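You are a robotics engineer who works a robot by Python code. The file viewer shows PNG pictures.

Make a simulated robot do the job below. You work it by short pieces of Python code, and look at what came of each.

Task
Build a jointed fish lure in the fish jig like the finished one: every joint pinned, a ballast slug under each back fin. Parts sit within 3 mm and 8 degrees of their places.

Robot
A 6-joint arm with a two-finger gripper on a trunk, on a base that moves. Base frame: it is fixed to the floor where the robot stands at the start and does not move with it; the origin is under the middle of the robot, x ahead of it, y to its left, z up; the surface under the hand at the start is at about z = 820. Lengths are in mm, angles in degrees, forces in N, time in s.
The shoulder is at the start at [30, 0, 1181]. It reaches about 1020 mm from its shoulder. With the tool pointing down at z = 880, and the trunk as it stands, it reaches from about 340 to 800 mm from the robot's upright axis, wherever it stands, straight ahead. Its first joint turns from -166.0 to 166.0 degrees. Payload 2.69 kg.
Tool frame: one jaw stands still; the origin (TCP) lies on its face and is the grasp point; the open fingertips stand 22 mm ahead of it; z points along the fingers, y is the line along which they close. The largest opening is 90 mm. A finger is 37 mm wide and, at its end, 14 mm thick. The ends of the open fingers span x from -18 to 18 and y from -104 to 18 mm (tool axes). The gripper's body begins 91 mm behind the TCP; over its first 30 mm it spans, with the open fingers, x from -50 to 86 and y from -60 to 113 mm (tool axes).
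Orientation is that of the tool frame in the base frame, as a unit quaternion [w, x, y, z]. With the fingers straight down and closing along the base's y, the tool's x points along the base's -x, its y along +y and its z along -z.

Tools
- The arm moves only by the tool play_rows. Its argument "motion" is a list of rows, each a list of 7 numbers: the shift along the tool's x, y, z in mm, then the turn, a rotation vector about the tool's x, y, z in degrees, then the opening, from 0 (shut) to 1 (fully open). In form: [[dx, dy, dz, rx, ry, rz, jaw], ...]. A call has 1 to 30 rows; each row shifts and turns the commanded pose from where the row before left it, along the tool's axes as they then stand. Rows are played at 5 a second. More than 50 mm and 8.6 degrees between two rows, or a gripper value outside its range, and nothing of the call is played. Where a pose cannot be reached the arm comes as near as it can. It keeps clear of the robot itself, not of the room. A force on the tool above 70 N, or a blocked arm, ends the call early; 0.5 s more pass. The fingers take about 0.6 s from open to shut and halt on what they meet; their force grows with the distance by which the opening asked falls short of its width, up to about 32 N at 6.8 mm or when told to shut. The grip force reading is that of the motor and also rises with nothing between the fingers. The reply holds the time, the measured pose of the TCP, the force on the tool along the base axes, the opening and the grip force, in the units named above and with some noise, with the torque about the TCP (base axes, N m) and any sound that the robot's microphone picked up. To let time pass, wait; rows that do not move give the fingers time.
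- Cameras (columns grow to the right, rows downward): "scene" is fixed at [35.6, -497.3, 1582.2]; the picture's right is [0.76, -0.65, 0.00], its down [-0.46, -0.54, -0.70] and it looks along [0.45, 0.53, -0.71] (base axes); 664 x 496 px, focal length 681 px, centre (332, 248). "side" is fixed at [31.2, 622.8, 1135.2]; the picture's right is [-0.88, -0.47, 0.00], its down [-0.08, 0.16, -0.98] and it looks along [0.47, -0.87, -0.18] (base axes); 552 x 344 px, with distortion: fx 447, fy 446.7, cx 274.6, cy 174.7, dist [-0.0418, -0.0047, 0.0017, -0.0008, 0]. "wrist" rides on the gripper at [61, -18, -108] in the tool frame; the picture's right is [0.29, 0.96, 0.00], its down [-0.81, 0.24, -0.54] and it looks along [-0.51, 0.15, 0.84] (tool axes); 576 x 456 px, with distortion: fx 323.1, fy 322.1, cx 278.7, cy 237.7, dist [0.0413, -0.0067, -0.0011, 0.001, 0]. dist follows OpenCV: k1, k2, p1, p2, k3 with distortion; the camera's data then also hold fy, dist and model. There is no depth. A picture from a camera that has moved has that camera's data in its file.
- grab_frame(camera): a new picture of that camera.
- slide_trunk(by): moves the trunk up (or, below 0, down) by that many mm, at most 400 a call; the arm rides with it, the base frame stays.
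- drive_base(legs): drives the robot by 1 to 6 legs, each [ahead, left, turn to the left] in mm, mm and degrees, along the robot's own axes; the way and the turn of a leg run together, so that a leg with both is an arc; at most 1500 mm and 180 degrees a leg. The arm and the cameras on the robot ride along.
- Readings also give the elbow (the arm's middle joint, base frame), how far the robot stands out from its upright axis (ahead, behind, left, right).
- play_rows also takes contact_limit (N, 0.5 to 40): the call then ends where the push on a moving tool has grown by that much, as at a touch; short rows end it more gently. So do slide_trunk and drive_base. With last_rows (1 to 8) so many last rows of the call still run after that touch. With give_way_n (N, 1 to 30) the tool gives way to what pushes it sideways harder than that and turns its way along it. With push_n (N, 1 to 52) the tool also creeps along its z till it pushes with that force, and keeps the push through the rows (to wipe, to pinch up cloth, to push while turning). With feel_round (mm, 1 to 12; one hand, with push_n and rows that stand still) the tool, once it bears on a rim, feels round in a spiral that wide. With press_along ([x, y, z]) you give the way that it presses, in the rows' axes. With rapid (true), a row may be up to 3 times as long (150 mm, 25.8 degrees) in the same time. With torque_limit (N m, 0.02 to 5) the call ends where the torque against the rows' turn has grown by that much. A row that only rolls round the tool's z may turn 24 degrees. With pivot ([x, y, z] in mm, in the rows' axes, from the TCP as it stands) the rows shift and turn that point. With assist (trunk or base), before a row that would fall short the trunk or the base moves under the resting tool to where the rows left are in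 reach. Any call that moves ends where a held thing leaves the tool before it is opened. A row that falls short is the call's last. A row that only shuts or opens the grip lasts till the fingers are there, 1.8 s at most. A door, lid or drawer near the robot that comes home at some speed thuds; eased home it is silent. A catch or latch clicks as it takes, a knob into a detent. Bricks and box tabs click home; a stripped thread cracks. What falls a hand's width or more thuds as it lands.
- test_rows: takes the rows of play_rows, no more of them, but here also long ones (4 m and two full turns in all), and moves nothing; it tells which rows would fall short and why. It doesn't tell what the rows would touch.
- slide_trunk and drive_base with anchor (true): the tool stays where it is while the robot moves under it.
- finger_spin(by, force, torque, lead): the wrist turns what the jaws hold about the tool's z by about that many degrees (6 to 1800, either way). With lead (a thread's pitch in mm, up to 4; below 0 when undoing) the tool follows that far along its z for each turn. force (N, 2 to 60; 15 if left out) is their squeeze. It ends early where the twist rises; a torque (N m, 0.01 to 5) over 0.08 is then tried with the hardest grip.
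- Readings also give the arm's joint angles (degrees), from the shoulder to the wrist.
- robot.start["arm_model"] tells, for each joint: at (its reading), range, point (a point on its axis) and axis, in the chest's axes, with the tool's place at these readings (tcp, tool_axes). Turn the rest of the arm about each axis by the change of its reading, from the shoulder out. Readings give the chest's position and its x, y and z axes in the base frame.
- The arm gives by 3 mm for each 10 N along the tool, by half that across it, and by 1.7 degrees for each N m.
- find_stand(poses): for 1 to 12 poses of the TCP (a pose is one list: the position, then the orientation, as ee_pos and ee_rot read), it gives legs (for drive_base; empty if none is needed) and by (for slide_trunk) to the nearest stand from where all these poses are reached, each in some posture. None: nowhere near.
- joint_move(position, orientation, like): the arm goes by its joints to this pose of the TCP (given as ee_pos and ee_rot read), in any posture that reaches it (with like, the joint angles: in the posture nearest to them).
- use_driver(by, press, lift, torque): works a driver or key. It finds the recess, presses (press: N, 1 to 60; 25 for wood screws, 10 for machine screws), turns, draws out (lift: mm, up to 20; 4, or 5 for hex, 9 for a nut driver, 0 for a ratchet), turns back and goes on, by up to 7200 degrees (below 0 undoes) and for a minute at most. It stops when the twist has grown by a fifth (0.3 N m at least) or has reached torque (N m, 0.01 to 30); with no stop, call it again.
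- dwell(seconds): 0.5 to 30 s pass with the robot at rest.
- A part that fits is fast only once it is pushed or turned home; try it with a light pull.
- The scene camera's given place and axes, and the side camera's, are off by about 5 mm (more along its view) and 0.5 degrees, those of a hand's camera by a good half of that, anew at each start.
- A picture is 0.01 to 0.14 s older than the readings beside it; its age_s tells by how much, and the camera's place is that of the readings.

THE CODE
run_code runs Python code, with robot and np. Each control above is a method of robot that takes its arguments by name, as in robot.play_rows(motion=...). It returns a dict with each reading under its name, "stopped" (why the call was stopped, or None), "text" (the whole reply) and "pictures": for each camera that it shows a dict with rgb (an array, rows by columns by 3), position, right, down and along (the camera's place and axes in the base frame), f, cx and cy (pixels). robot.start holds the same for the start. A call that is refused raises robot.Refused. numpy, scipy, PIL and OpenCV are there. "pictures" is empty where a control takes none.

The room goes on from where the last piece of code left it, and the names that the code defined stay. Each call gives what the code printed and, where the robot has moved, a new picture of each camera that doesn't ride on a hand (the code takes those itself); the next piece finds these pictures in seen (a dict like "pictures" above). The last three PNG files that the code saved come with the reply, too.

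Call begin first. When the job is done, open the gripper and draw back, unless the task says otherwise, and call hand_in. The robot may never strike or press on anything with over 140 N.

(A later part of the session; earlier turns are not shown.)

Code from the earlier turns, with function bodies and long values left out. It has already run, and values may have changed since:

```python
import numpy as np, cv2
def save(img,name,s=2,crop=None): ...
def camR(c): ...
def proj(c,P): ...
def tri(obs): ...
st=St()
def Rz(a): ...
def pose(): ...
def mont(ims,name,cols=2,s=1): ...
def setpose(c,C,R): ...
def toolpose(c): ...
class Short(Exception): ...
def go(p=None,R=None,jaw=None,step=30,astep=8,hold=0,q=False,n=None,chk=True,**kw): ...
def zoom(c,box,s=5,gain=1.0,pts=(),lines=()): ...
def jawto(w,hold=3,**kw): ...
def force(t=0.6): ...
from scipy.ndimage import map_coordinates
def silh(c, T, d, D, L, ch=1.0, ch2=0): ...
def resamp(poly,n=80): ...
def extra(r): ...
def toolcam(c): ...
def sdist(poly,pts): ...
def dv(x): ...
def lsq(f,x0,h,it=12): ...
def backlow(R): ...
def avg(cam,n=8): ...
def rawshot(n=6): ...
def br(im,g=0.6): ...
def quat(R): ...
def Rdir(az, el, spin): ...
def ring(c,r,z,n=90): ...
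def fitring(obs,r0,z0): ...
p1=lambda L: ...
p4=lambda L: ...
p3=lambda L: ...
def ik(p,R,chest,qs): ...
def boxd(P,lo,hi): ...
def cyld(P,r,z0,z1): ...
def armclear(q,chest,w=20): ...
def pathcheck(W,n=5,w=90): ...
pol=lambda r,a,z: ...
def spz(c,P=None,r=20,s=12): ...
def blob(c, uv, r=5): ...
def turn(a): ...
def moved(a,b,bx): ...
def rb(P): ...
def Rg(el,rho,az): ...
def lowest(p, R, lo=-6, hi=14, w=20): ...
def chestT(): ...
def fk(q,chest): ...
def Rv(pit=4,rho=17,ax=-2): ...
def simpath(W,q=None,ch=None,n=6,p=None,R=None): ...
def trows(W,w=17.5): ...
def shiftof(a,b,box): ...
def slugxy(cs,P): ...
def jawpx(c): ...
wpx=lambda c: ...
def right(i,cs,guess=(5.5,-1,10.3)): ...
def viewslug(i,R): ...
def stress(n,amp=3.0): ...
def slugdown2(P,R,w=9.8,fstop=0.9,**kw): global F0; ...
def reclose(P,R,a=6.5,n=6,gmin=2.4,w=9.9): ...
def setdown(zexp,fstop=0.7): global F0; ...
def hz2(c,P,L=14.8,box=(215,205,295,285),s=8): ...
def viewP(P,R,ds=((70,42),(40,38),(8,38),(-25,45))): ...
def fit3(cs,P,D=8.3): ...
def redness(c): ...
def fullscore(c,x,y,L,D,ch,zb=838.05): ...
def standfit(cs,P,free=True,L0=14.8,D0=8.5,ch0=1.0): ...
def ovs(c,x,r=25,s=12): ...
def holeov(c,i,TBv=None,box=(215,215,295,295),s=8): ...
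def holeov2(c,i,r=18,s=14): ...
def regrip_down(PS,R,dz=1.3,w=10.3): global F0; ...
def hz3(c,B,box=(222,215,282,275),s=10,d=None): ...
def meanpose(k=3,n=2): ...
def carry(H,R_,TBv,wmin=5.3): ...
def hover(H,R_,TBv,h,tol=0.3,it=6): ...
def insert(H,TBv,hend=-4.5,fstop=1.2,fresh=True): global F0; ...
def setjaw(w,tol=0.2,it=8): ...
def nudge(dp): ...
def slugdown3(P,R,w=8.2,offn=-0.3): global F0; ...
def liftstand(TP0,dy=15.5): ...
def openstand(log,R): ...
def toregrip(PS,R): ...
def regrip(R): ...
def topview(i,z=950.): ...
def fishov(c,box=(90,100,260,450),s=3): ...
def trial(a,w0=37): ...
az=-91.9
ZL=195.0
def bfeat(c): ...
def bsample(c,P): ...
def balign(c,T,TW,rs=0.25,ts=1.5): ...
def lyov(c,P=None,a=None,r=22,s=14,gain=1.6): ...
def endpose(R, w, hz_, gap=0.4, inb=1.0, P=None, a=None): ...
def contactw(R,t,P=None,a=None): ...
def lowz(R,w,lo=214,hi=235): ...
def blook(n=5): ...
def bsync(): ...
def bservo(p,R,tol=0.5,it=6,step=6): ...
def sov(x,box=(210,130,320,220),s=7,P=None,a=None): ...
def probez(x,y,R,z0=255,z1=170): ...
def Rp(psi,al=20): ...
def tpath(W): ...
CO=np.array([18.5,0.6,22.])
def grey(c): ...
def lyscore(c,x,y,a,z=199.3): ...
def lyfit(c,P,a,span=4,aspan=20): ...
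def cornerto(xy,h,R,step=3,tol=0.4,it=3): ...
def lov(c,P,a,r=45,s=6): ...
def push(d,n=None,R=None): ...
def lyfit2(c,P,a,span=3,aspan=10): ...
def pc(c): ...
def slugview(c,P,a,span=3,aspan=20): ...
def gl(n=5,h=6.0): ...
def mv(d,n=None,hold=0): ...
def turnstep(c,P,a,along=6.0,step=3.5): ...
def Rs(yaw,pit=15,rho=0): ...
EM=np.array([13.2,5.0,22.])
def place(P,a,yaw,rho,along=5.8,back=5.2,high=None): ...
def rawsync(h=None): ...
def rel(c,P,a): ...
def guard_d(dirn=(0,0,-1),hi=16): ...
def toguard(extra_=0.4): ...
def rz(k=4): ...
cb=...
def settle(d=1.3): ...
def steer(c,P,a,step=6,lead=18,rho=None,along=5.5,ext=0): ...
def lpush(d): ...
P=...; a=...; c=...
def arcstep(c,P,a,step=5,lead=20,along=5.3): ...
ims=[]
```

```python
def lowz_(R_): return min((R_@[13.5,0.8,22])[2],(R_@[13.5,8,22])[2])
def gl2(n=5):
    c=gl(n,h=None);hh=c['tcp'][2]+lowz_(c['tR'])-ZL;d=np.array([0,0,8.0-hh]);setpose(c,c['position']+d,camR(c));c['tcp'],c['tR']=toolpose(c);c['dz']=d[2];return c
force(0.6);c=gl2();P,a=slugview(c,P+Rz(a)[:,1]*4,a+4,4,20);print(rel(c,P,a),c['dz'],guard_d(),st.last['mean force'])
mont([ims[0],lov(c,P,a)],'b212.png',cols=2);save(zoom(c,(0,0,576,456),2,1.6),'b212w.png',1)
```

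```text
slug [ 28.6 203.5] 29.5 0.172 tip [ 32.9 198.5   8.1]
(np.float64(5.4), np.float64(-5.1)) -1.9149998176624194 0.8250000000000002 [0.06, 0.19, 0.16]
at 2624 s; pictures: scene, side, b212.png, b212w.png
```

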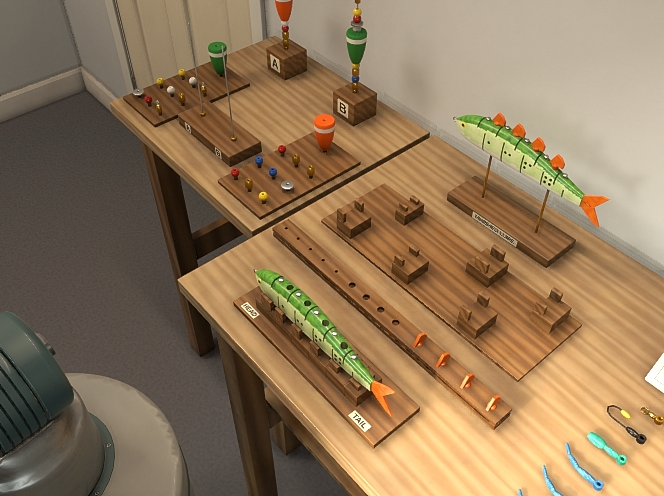

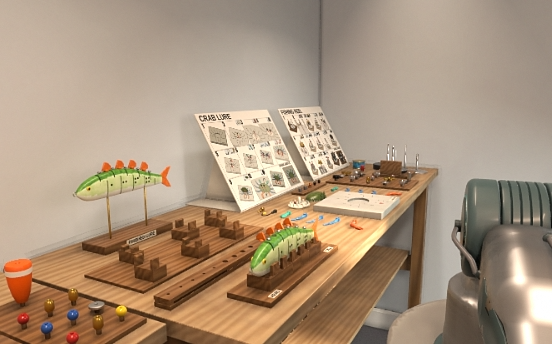

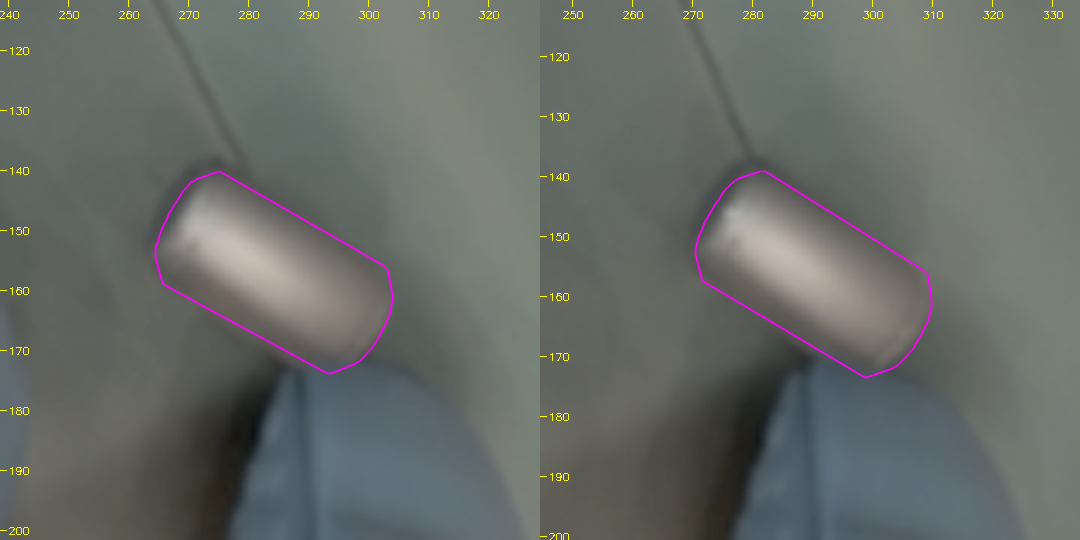

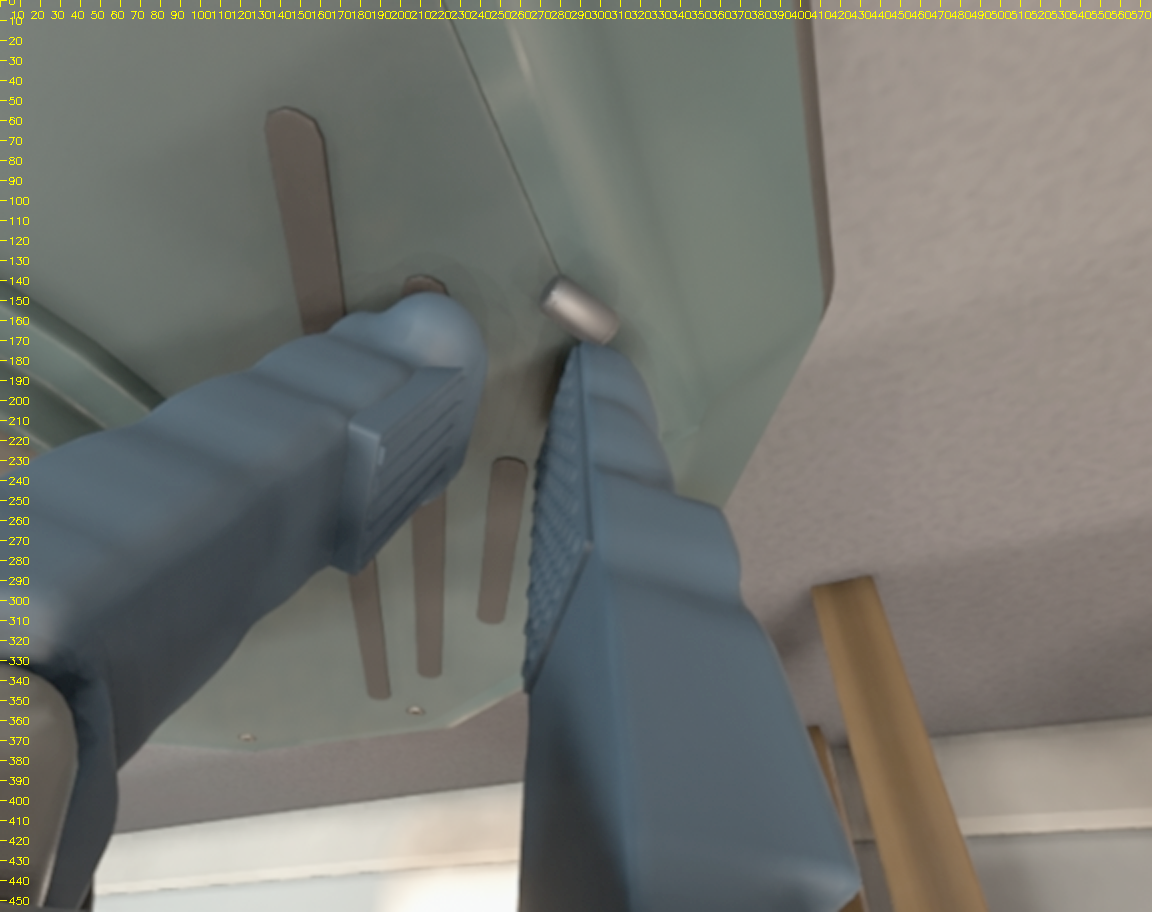

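```python
def arcstep(c,P,a,step=5,lead=20,along=5.0):
    al,lat=rel(c,P,a);u=Rz(a)[:,0];n=Rz(a)[:,1];rho=float(np.interp(a+lead,[35,55,75,95],[4,0,-4,-8]));R=Rv(15,rho,a+lead)
    st.cp=c['tcp'].copy();e0=st.cp+st.cR@EM;dz=lowz_(st.cR)-lowz_(R)+0.2
    if abs(al-along)>1.5 or st.last['stopped']:
        go(st.cp-n*1.5+[0,0,0.3],n=2,q=True,chk=False);e0=e0-n*1.5+u*(along-al);step+=1.5
    p=e0-R@EM;p[2]=st.cp[2]+dz;go(p,R,step=1,astep=1.5,q=True,contact_limit=4,chk=False)
    if st.last['stopped'] or extra(st.last): raise Short('steer')
    settle(1.8);go(st.cp+[0,0,0.15],n=1,q=True,chk=False)
    go(st.cp+np.r_[Rz(a+7)[:2,1]*step,0.15],n=int(step/0.9)+1,hold=3,q=True,contact_limit=4,chk=False);stp=st.last['stopped']
    c=gl2();e=c['tcp']+c['tR']@EM;P0=e-Rz(a+4)[:,0]*along+Rz(a+4)[:,1]*3.9;P0[2]=199.3;P,a,s=lyfit(c,P0,a+4,2,10)
    print('slug',P[:2].round(1),round(a,1),round(s,3),'r',round(np.hypot(P[0],P[1]+5),1),'rel',np.array(rel(c,P,a)),'dz',round(c['dz'],1),st.last['joint angles'][4:],'STOP' if stp else '');return c,P,a,s
ims=[]
for k in range(4):
    c,P,a,s=arcstep(c,P,a);ims.append(lov(c,P,a))
    if s<0.13 or rel(c,P,a)[1]<-5.8: break
mont(ims,'b213.png',cols=2)
```

```text
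slug [ 25.6 206.2] 25.5 0.166 r 212.8 rel [ 6.3 -3.7] dz -1.1 [-151.4, 22.6, -66.4] 
slug [ 22.7 208.2] 33.8 0.167 r 214.4 rel [ 7.4 -4. ] dz -1.1 [-151.9, 21.9, -61.9] 
slug [ 20.1 211.8] 32.8 0.162 r 217.7 rel [ 5.6 -4.2] dz -1.0 [-150.6, 22.1, -69.7] 
slug [ 17.9 212.8] 43.7 0.158 r 218.5 rel [ 5.4 -3.8] dz -0.4 [-149.9, 21.3, -69.5]
at 2641 s; pictures: scene, side, b213.png
```

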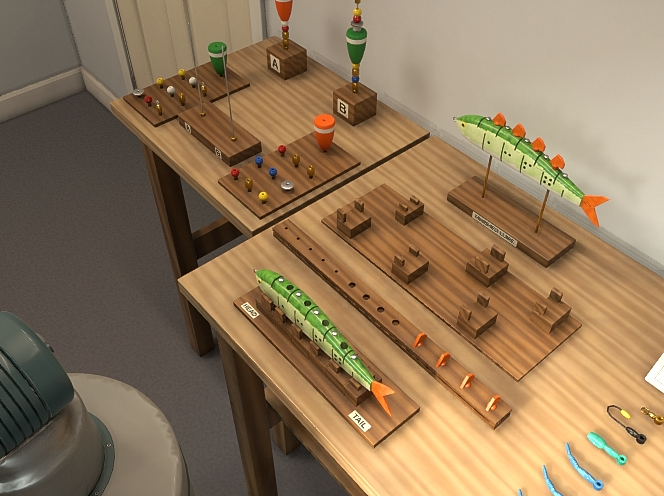

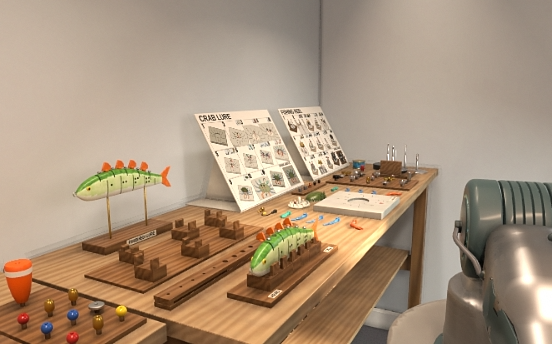

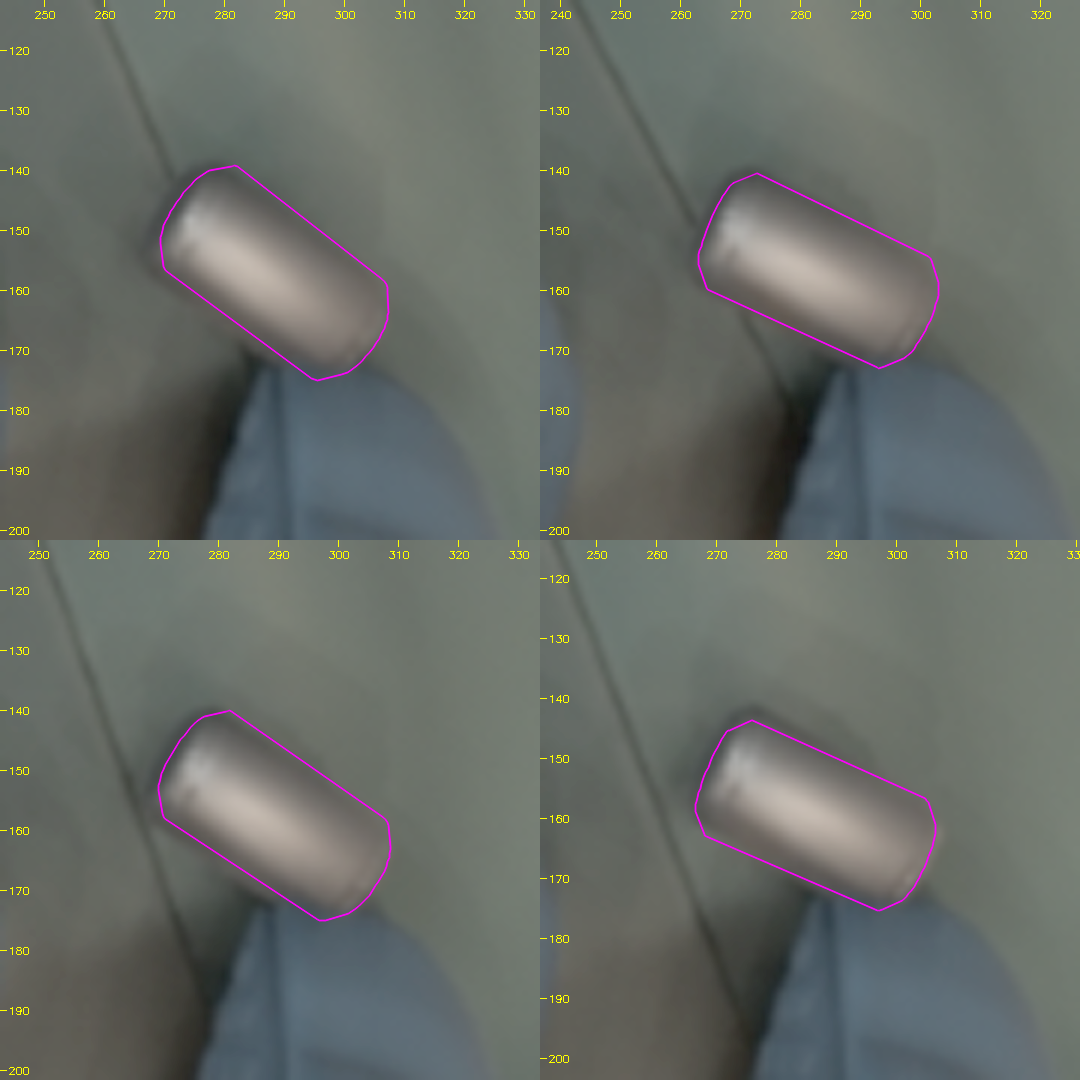

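```python
a=40.;ims=[]
for k in range(6):
    a0=a;c,P,a,s=arcstep(c,P,a,step=5.5);ims.append(lov(c,P,a));a=0.6*a+0.4*(a0+4)
    if s<0.13 or rel(c,P,a)[1]<-5.8 or np.hypot(P[0],P[1]+5)>245: break
print(a);mont(ims,'b214.png',cols=3)
```

```text
slug [ 12.8 217.7] 47.3 0.167 r 223.1 rel [ 6.8 -4.1] dz -1.2 [-150.2, 21.4, -74.6] 
slug [ 10.2 218.8] 50.5 0.164 r 224.0 rel [ 4.8 -4.4] dz 0.1 [-149.6, 21.2, -80.4] 
slug [  4.8 220.1] 54.7 0.161 r 225.1 rel [ 5.7 -3.7] dz 0.4 [-147.6, 20.5, -85.4] 
slug [  0.6 222.3] 46.9 0.17 r 227.3 rel [ 7.1 -3.3] dz 0.3 [-146.9, 20.5, -89.5] 
slug [ -1.7 222.8] 58.2 0.169 r 227.8 rel [ 6.2 -4.1] dz -0.3 [-146.0, 19.5, -86.9] 
slug [ -3.6 224.1] 60.5 0.168 r 229.1 rel [ 5.9 -3.9] dz -0.9 [-145.1, 19.5, -92.1] 
60.757522090656934
at 2670 s; pictures: scene, side, b214.png
```

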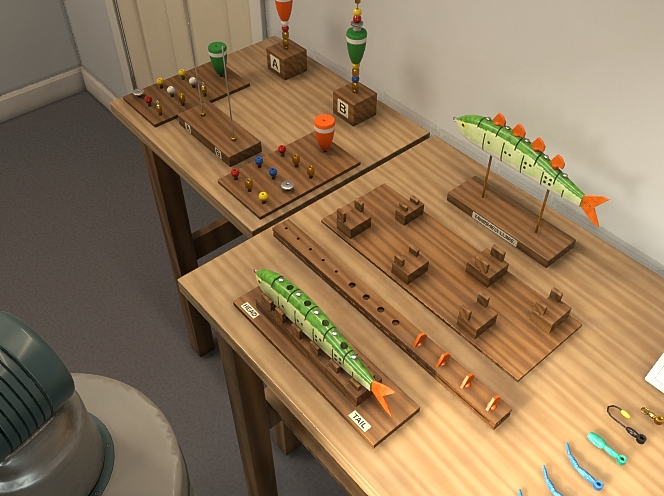

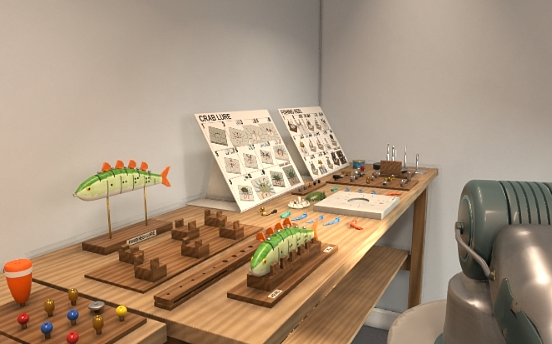

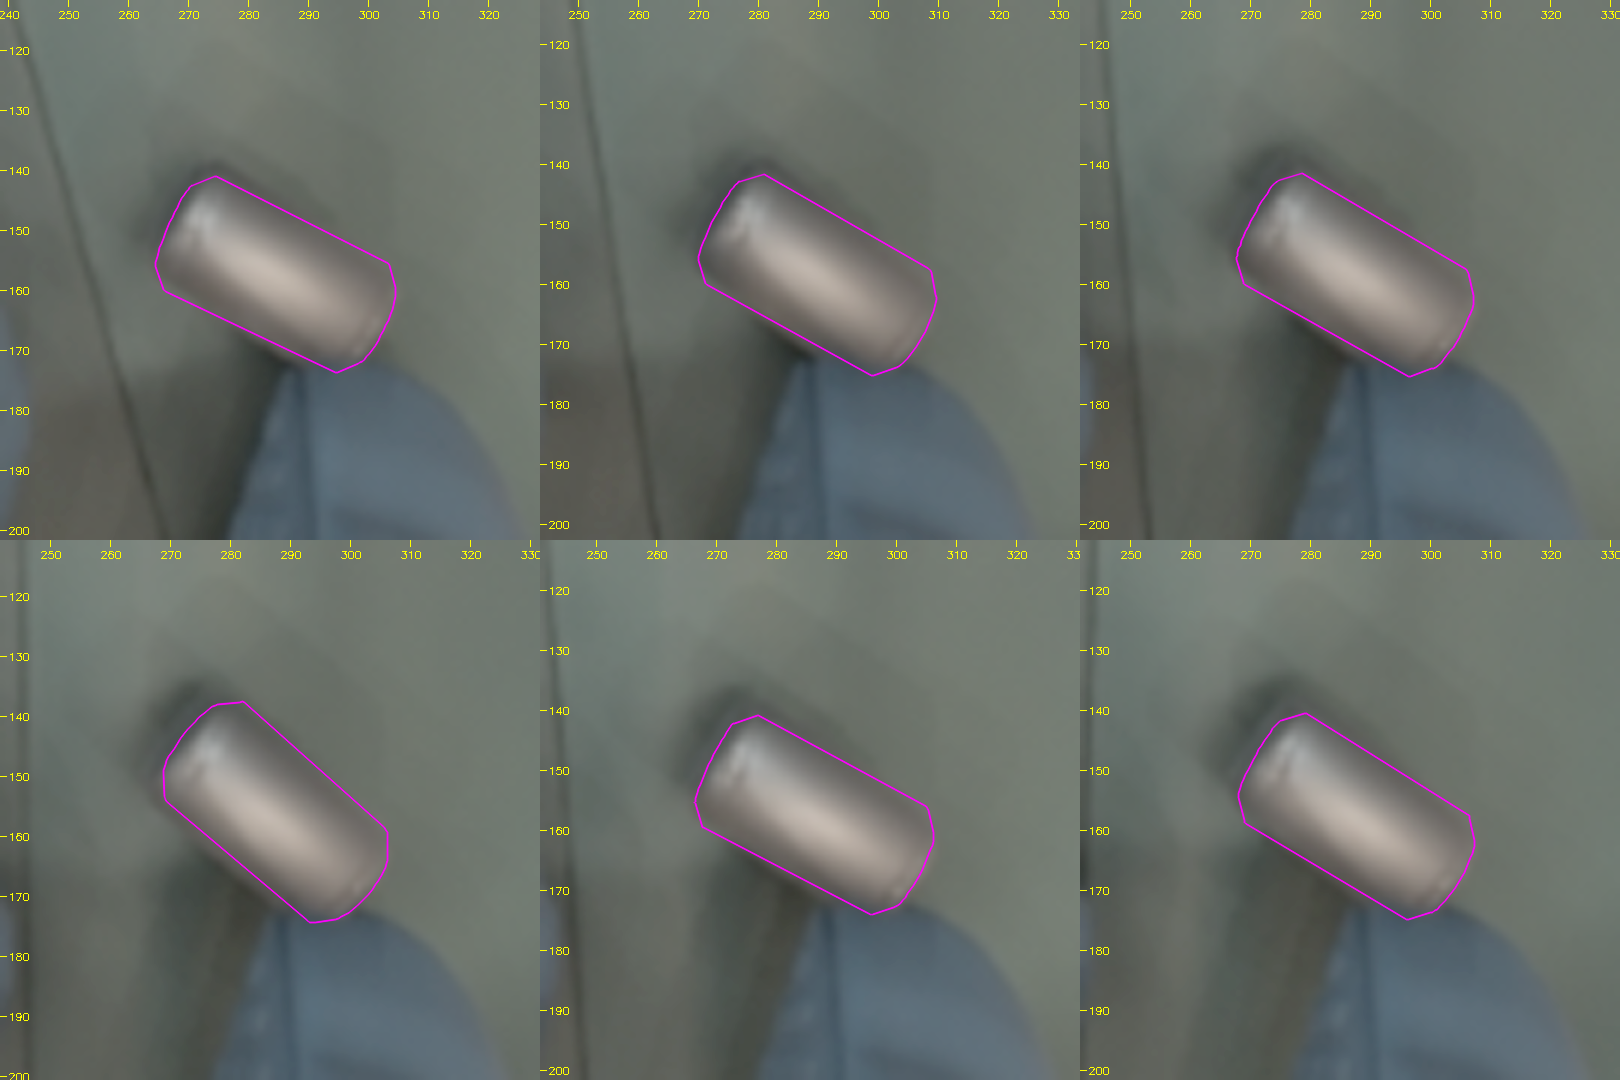

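```python
ims=[]
for k in range(14):
    a0=a;c,P,a,s=arcstep(c,P,a,step=5.5);ims.append(lov(c,P,a));a=0.6*a+0.4*(a0+3.6);psi=np.degrees(np.arctan2(P[1]+5,P[0]))
    if s<0.125 or rel(c,P,a)[1]<-5.8 or np.hypot(P[0],P[1]+5)>245 or a>psi-4: break
print(a,psi);mont(ims[-6:],'b215.png',cols=3)
```

```text
slug [ -9.7 225.3] 63.7 0.172 r 230.5 rel [ 7.6 -4. ] dz -0.9 [-144.0, 19.2, -96.1] 
slug [-15.1 227.7] 70.4 0.169 r 233.2 rel [ 5.6 -4.4] dz -0.8 [-141.7, 18.4, -100.2] 
slug [-20.1 227.2] 74.7 0.175 r 233.1 rel [ 5.7 -4.1] dz 0.2 [-139.8, 18.2, -106.0] 
slug [-24.7 227.9] 76.4 0.172 r 234.2 rel [ 6.4 -4.1] dz -0.3 [-137.7, 18.1, -111.5] 
slug [-28.6 227.7] 74.8 0.177 r 234.5 rel [ 7.2 -3.5] dz 0.6 [-137.2, 18.3, -113.3] 
slug [-33.9 226.4] 80.9 0.176 r 233.8 rel [ 5.7 -4.5] dz 0.9 [-137.1, 17.9, -112.6] 
slug [-39.2 226.8] 81.3 0.175 r 235.1 rel [ 6.5 -4. ] dz 0.7 [-136.2, 18.1, -115.3] 
slug [-43.5 225.7] 83.7 0.177 r 234.8 rel [ 7.7 -3.5] dz -0.9 [-137.2, 18.4, -115.4] 
slug [-50.1 225. ] 84.2 0.173 r 235.4 rel [ 5.9 -3.9] dz 0.6 [-136.3, 18.7, -116.1] 
slug [-52.6 223.9] 82.9 0.168 r 234.9 rel [ 5.9 -3.7] dz -0.1 [-135.9, 18.5, -116.4] 
slug [-56.4 223.8] 85.2 0.167 r 235.7 rel [ 6.8 -3.4] dz -0.1 [-135.2, 18.0, -116.6] 
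slug [-62.6 222.7] 85.3 0.16 r 236.2 rel [ 5.8 -3.9] dz -0.9 [-135.1, 17.8, -116.2] 
slug [-65.4 222.6] 84.4 0.164 r 236.8 rel [ 6.7 -3.2] dz -0.3 [-134.3, 17.5, -116.9] 
slug [-66.8 222.1] 84.4 0.167 r 236.7 rel [ 6.7 -3.2] dz -0.3 [-134.2, 17.3, -116.7] 
86.90351469241662 106.39602890148575
at 2733 s; pictures: scene, side, b215.png
```

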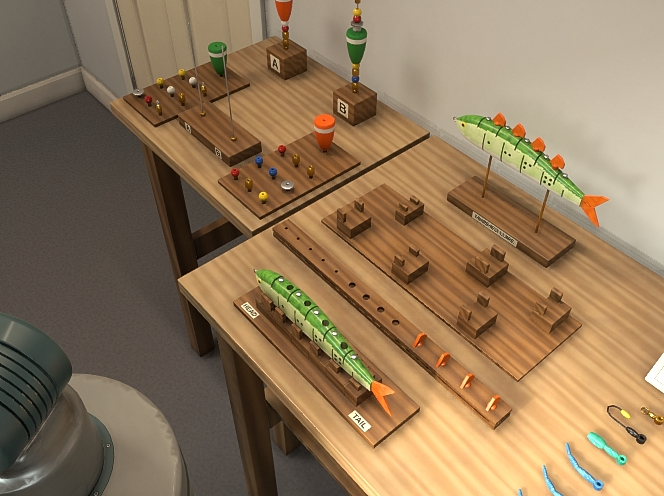

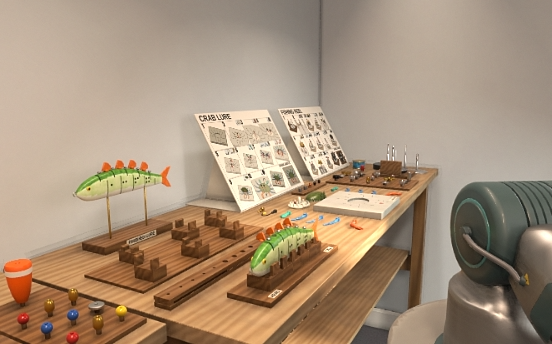

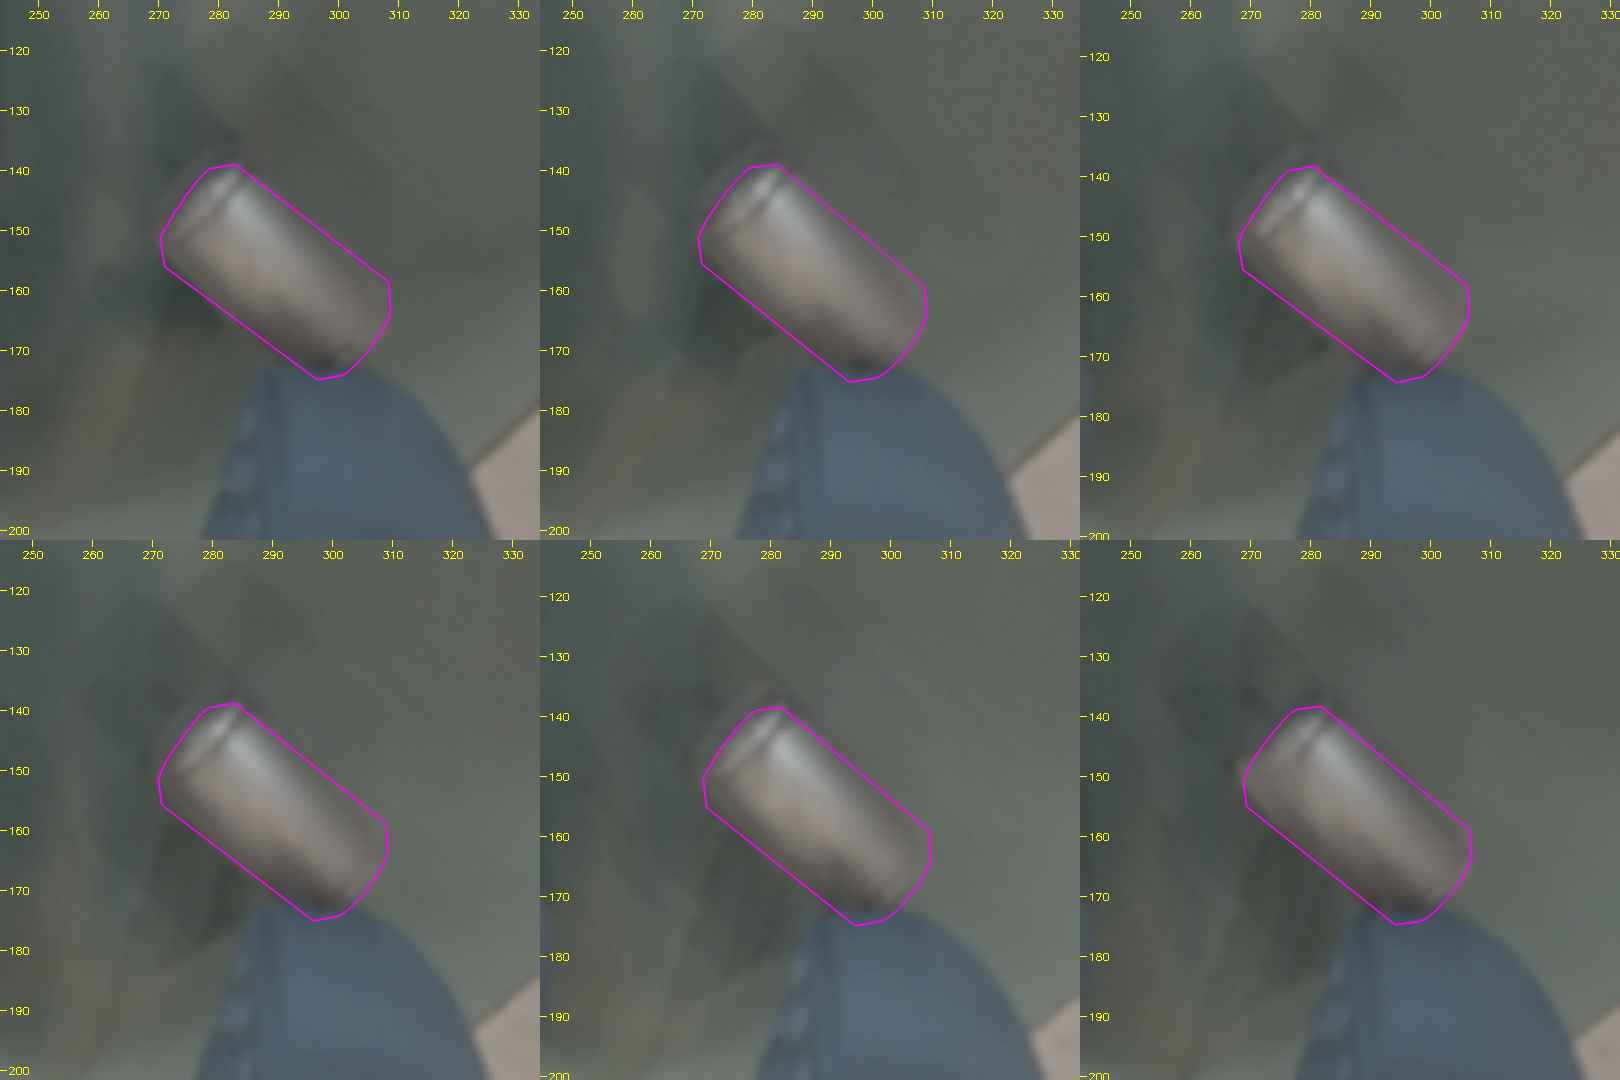

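```python
SC=np.array([-66.8,222.1,199.3]);SA=84.4
go(st.cp+[3,0,0.5],n=3,q=True,chk=False);go(st.cp+[0,0,25],step=5,q=True,chk=False);force(0.5);st.cp,st.cR=pose()
W=[((-30,250,300),Rv(15,0,90)),((20,250,340),Rv(18,15,40)),((55,280,380),Rv(40,25)),((45,300,400),Rdir(az,45,-150)),((45,300,400),Rdir(az,45,-30)),((45,300,400),Rdir(az,45,90)),((-40,270,300),Rp(88,28))]
simpath(W);print(tpath(W))
```

```text
[-30. 250. 300.] [ -60.   98.    0.  111. -148.   26.  -93.] e 0.0 min q5 20 dq 4 {}
   [ 20. 250. 340.] [ -55.   94.    0.  114. -127.   25.  -66.] e 0.0 min q5 25 dq 5 {}
   [ 55. 280. 380.] [ -39.   92.    0.   93.  -22.   42. -142.] e 0.0 min q5 20 dq 27 {}
   [ 45. 300. 400.] [ -30.   89.    0.   91.   -2.   45. -150.] e 0.0 min q5 42 dq 3 {}
   [ 45. 300. 400.] [-30.  89.   0.  91.  -2.  45. -30.] e 0.0 min q5 45 dq 20 {}
   [ 45. 300. 400.] [-30.  89.   0.  91.  -2.  45.  90.] e 0.0 min q5 45 dq 20 {}
   [-40. 270. 300.] [-43.  97.   0.  95.  17.  17.  82.] e 0.0 min q5 17 dq 6 {}
([1, 2, 3, 4, 6, 8, 9], 'every row is in reach')
at 2735 s; pictures: scene, side
```

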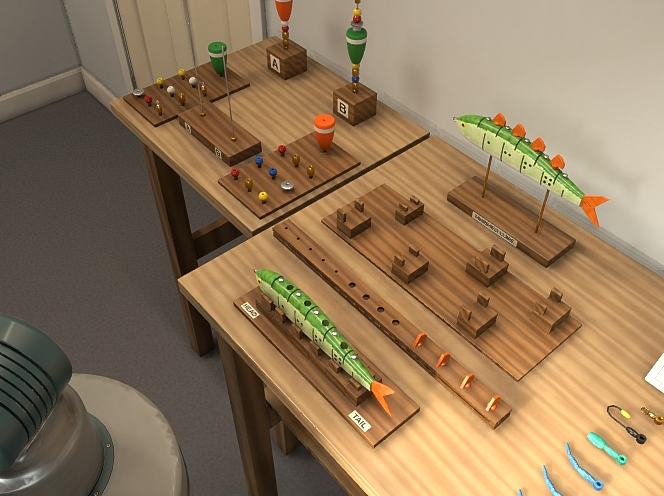

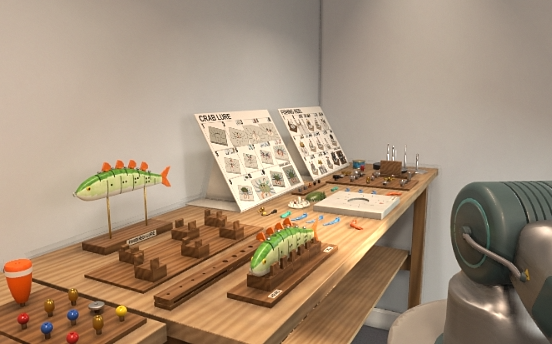

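```python
for P_,Q in W: go(P_,Q,step=12,astep=5,q=True,contact_limit=8);assert not st.last['stopped']
print(st.last['joint angles']);jawto(50,q=True);BE=[]
for P_ in [(-30,260,275),(-60,255,265),(-90,250,255),(-60,235,250)]:
    go(P_,Rp(88,28),step=8,hold=3,q=True,contact_limit=6);BE.append(rawshot(8));print(st.last['joint angles'],st.last['stopped'])
mont([zoom(c,(0,0,576,456),2,1.5,pts=[proj(c,SC)[0]]) for c in BE],'b217.png',cols=2)
```

```text
[-43.3, 97.0, 0.0, 94.7, 18.0, 16.4, 82.0]
[-42.0, 100.8, 0.0, 91.5, 16.5, 15.8, 82.3] None
[-46.9, 102.0, 0.0, 90.0, 24.1, 16.5, 79.3] None
[-51.9, 103.5, 0.0, 87.5, 30.5, 17.9, 77.8] None
[-47.5, 104.6, 0.0, 89.4, 28.2, 14.8, 75.6] None
at 2772 s; pictures: scene, side
```

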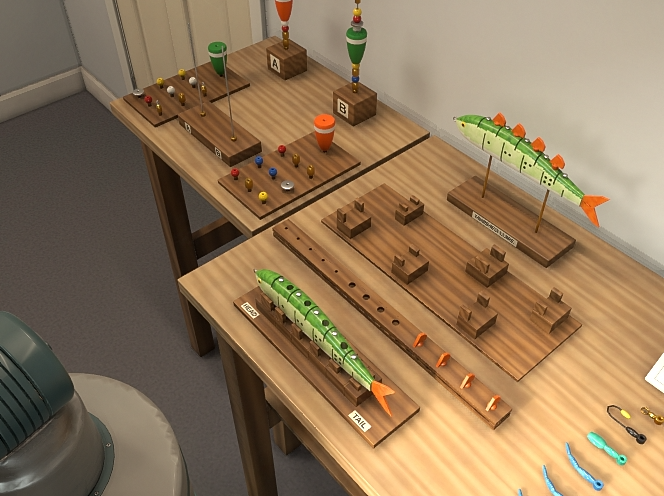

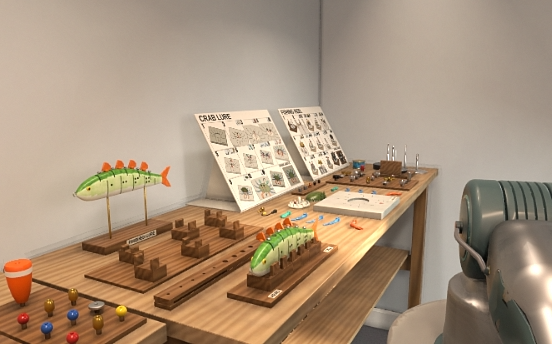

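```python
mont([zoom(c,(0,0,576,456),2,1.5,pts=[proj(c,SC)[0]]+[proj(c,np.array(P_))[0] for P_ in [(60.71,184.74,195.07),(75.84,179.35,195.07),(28.23,81.46,201.59)]]) for c in BE],'edgeviews_a.png',cols=2,s=0.8)
```

```text
at 2772 s; pictures: edgeviews_a.png
```

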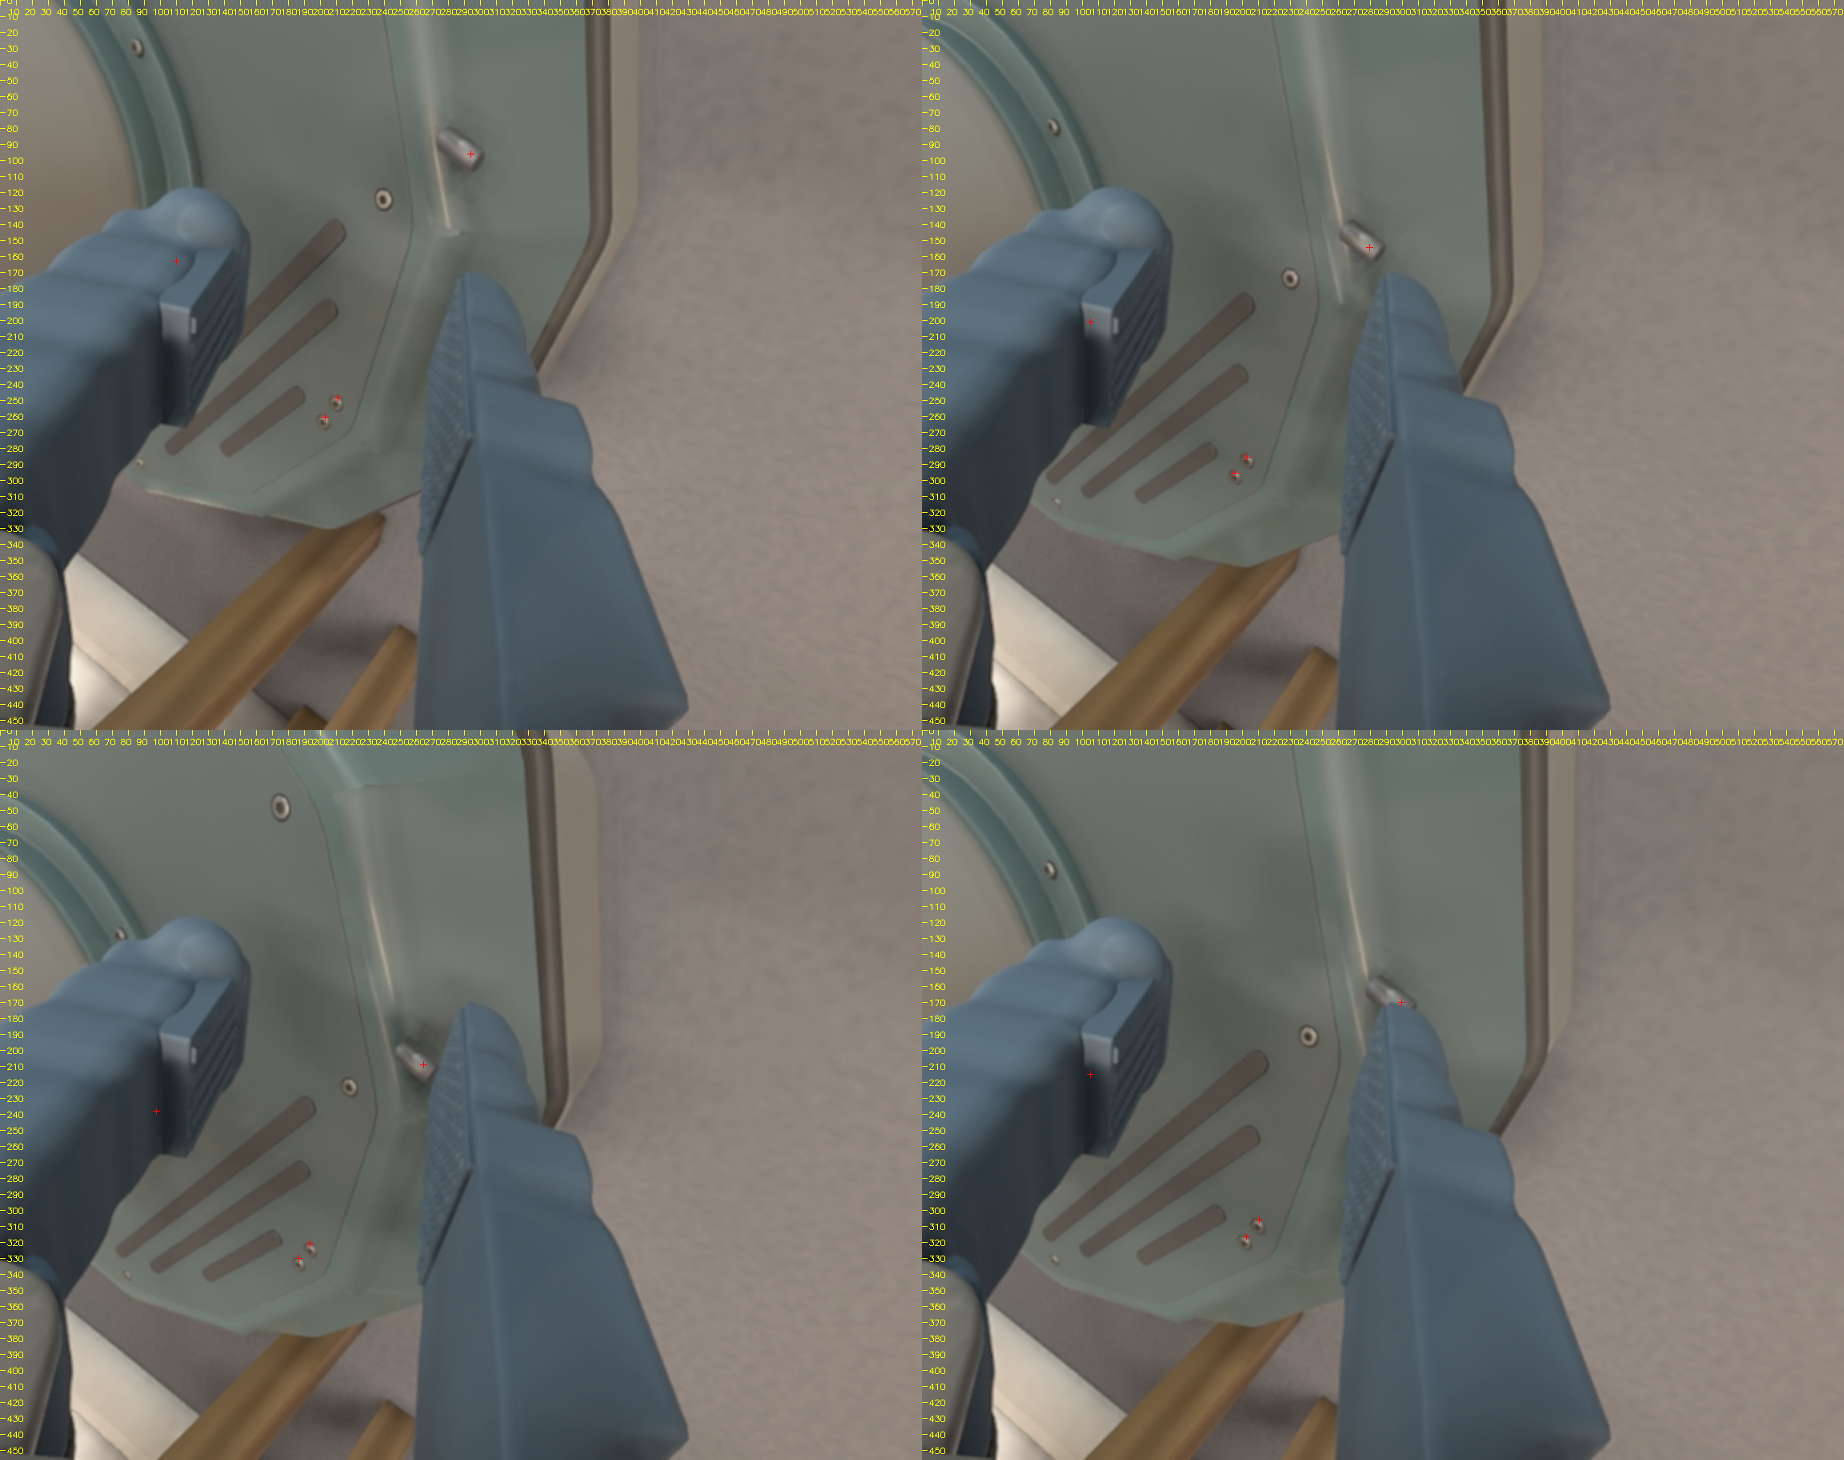

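```python
Pt,e=tri(list(zip(BE,[(288,92.5),(274.7,149.5),(260,207),(293,166)])));print(Pt,e)
for u in ([(210,251),(203,287),(193.5,324),(210.3,309)],[(202,262.5),(196,296.7),(187,332.5),(202,319)],[(239.3,124),(230.5,173.5),(218.3,222.5),(241.5,191)]): print(tri(list(zip(BE,u))))
def Rr(yaw,pit=15,al=6): return Rv(-pit,-al,yaw)
MCO=np.array([-13.2,5.0,22.]);R=Rr(84)
W=[(Pt+[-14,0,30]-R@MCO,R),(Pt+[-14,0,5]-R@MCO,R),(Pt+[60,-6,5]-R@MCO,R)]
simpath(W);print(tpath(W))
R=Rv(15,-6,-6);W2=[(Pt+[60,-20,30]-R@EM,R),(Pt+[60,-20,5]-R@EM,R),(Pt+[64,35,5]-R@EM,R)]
simpath(W+W2);print(tpath(W+W2))
```

```text
[-67.89 219.35 201.05] [0.8, 1.5, 1.4, 0.9]
(array([ 61.02, 186.54, 197.4 ]), [0.8, 0.9, 0.4, 0.2])
(array([ 76.27, 180.94, 196.73]), [1.1, 1.2, 0.7, 0.5])
(array([-40.43, 190.78, 196.61]), [1.1, 1.3, 0.9, 1.0])
   [-89. 218. 256.] [-46. 106.   0. 106. 151.  34. -47.] e 0.0 min q5 10 dq 42 {}
   [-89. 218. 231.] [-46. 109.   0. 101. 149.  33. -46.] e 0.0 min q5 33 dq 1 {}
   [-15. 212. 231.] [-26. 110.   0. 102. 148.  29. -64.] e 0.0 min q5 29 dq 3 {}
([1, 2, 3], 'every row is in reach')
   [-89. 218. 256.] [-46. 106.   0. 106. 151.  34. -47.] e 0.0 min q5 10 dq 42 {}
   [-89. 218. 231.] [-46. 109.   0. 101. 149.  33. -46.] e 0.0 min q5 33 dq 1 {}
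   [-15. 212. 231.] [-26. 110.   0. 102. 148.  29. -64.] e 0.0 min q5 29 dq 3 {}
   [-11. 193. 256.] [-34. 105.   0. 105. 155.  17.  28.] e 0.0 min q5 17 dq 18 {}
   [-11. 193. 231.] [-34. 109.   0. 100. 153.  16.  30.] e 0.0 min q5 16 dq 1 {}
   [ -7. 248. 231.] [-34. 106.   0.  95. 132.  10.  50.] e 0.0 min q5 10 dq 5 {}
([1, 2, 3, 5, 6, 7], 'every row is in reach')
at 2772 s; pictures: scene, side
```

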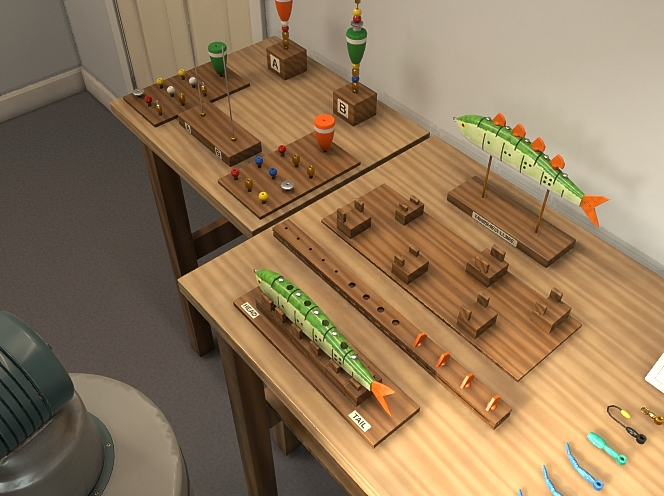

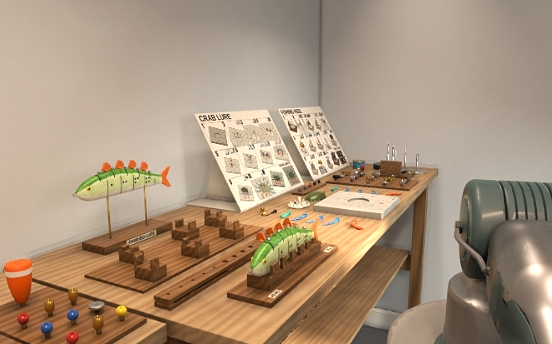

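```python
LS=15.7;ZS=201.05
def lyscore(c,x,y,a,z=None):
    z=ZS if z is None else z
    u=Rz(a)[:,0];poly,_=silh(c,np.array([x,y,z])+LS/2*u,-u,8.4,LS,1.2,1.2);p,nr=resamp(poly);G=grey(c)
    g=lambda q:np.stack([map_coordinates(G[...,k],[q[:,1],q[:,0]],order=1,mode='nearest') for k in range(3)],1)
    d=g(p+nr*0.9)-g(p-nr*0.9);e=np.abs(d.mean(1))+3*np.abs(d[:,0]-d[:,1]);m=map_coordinates(bfeat(c)[1],[p[:,1],p[:,0]],order=1,mode='nearest')
    return np.mean(np.minimum(e,0.22)*(0.3+0.7*m))
def lyfit3(c,P,a,span=3,aspan=10):
    P,a,s=lyfit(c,P,a,span,aspan);P[2]=ZS;return P,a,s
def lov(c,P,a,r=45,s=6,gain=1.6):
    uv=proj(c,P)[0];u=Rz(a)[:,0];return zoom(c,tuple(np.r_[uv-r,uv+r].astype(int)),s,gain,lines=[np.vstack([silh(c,P+LS/2*u,-u,8.4,LS,1.2,1.2)[0]]*2)])
TIP=np.array([[sx*15.5,y_,22.] for sx in(-1,1) for y_ in (0.8,8)])
def tiplow(R): return (TIP@R.T)[:,2].min()
def gl3(n=5,m=5.3):
    c=rawshot(n);d=np.array([0,0,ZS-4.2+m-(c['tcp'][2]+tiplow(c['tR']))]);setpose(c,c['position']+d,camR(c));c['tcp'],c['tR']=toolpose(c);c['dz']=d[2];return c
MCO=np.array([-15.5,5.0,22.]);R=Rr(84);jawto(36,q=True);force(0.5);st.cp,st.cR=pose()
go(Pt+[-16,1.5,30]-R@MCO,R,step=8,astep=3,hold=2,q=True,contact_limit=6);force(0.5);st.cp,st.cR=pose();c0=rawshot();P,a,s=lyfit3(c0,Pt,84,6,10);print(P,a,s,st.last['joint angles'])
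go(P+[-14,1.5,10]-R@MCO,R,step=4,hold=2,q=True,contact_limit=4);print(toguard());settle();c=gl3();P,a,s=lyfit3(c,P,a,3,10);print(P,a,s,c['dz'],c['tcp']+c['tR']@MCO-P)
mont([lov(c0,P,a),lov(c,P,a)],'edge_b.png',cols=2)
```

```text
[-69.44 213.73 201.05] 96.37658434506776 0.0956941694021225 [-47.5, 105.8, 0.0, 105.9, 151.0, 34.9, -45.9]
8.825
[-68.71 213.81 201.05] 75.45111838607093 0.05606044456362724 0.2890645250114119 [-15.48   0.99   1.41]
at 2782 s; pictures: scene, side, edge_b.png
```

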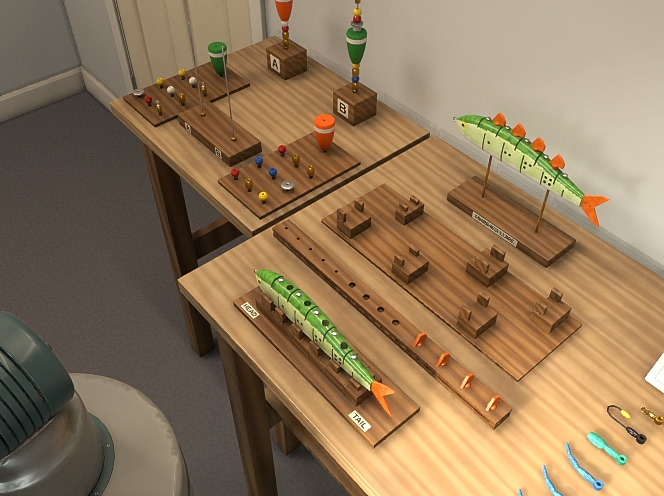

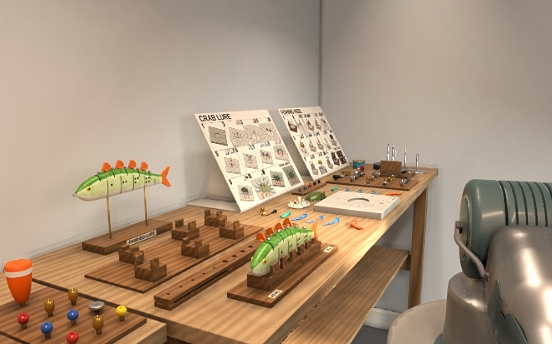

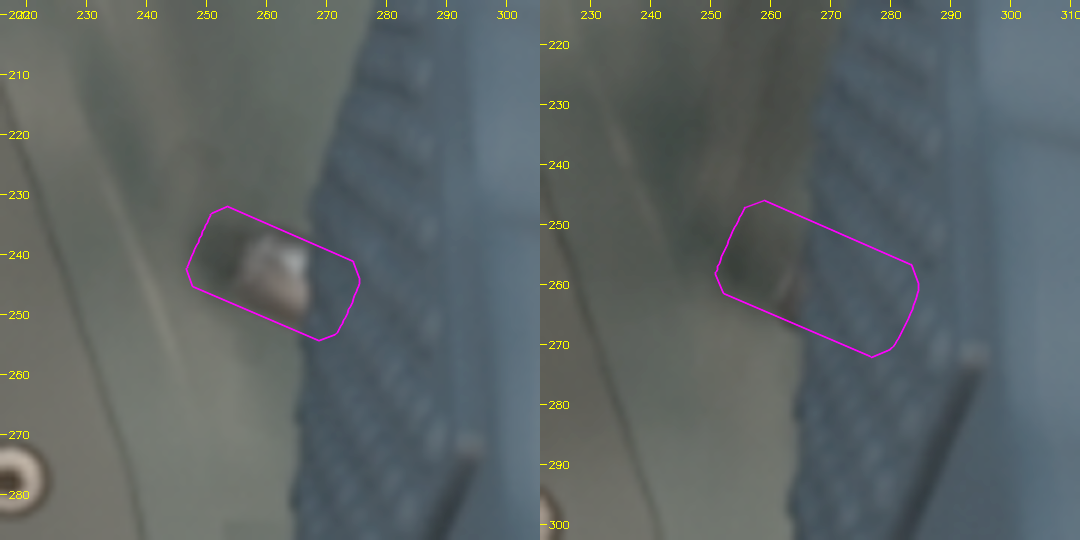

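```python
import inspect
c=gl3();print(c['tcp'],c['dz'],st.cp,st.jaw*90,MCO,EM,ZS,LS)
save(c['rgb'],'res_a1.png',2)
print(st.last['text'])
```

```text
[-93.63 213.41 228.11] 0.2890645250114119 [-92.91 213.88 227.47] 36.0 [-15.5   5.   22. ] [13.2  5.  22. ] 201.05 15.7
time_s: 2781.7
ee_pos: [-93.2, 214.7, 229.5]
ee_rot: [-0.133, 0.06, 0.988, -0.043]
contact_force: [-0.3, -0.3, 0.1]
wrist_torque: [0.01, 0.01, 0.01]
gripper_width: 35.6
grip_force: 0.1
joint angles: [-47.6, 109.8, 0.0, 101.1, 150.3, 34.2, -45.1]
elbow: [-64.8, 385.9, 797.4]
joints allow a turn about the tool's z of: [180.0, 0.0]
trunk travel left (down, up): [-43.0, 497.0]
robot x, y, heading: [2.8, 0.3, 55.3]
stands out: [365.0, 270.0, 360.0, 270.0]
chest position: [0.6, 2.9, 974.3]
chest axes: [[0.571, 0.8209, -0.0019], [-0.821, 0.571, -0.0017], [-0.0003, 0.0025, 1.0]]
stops so far: 1, the hardest at 81 N
at 2782 s; pictures: res_a1.png
```

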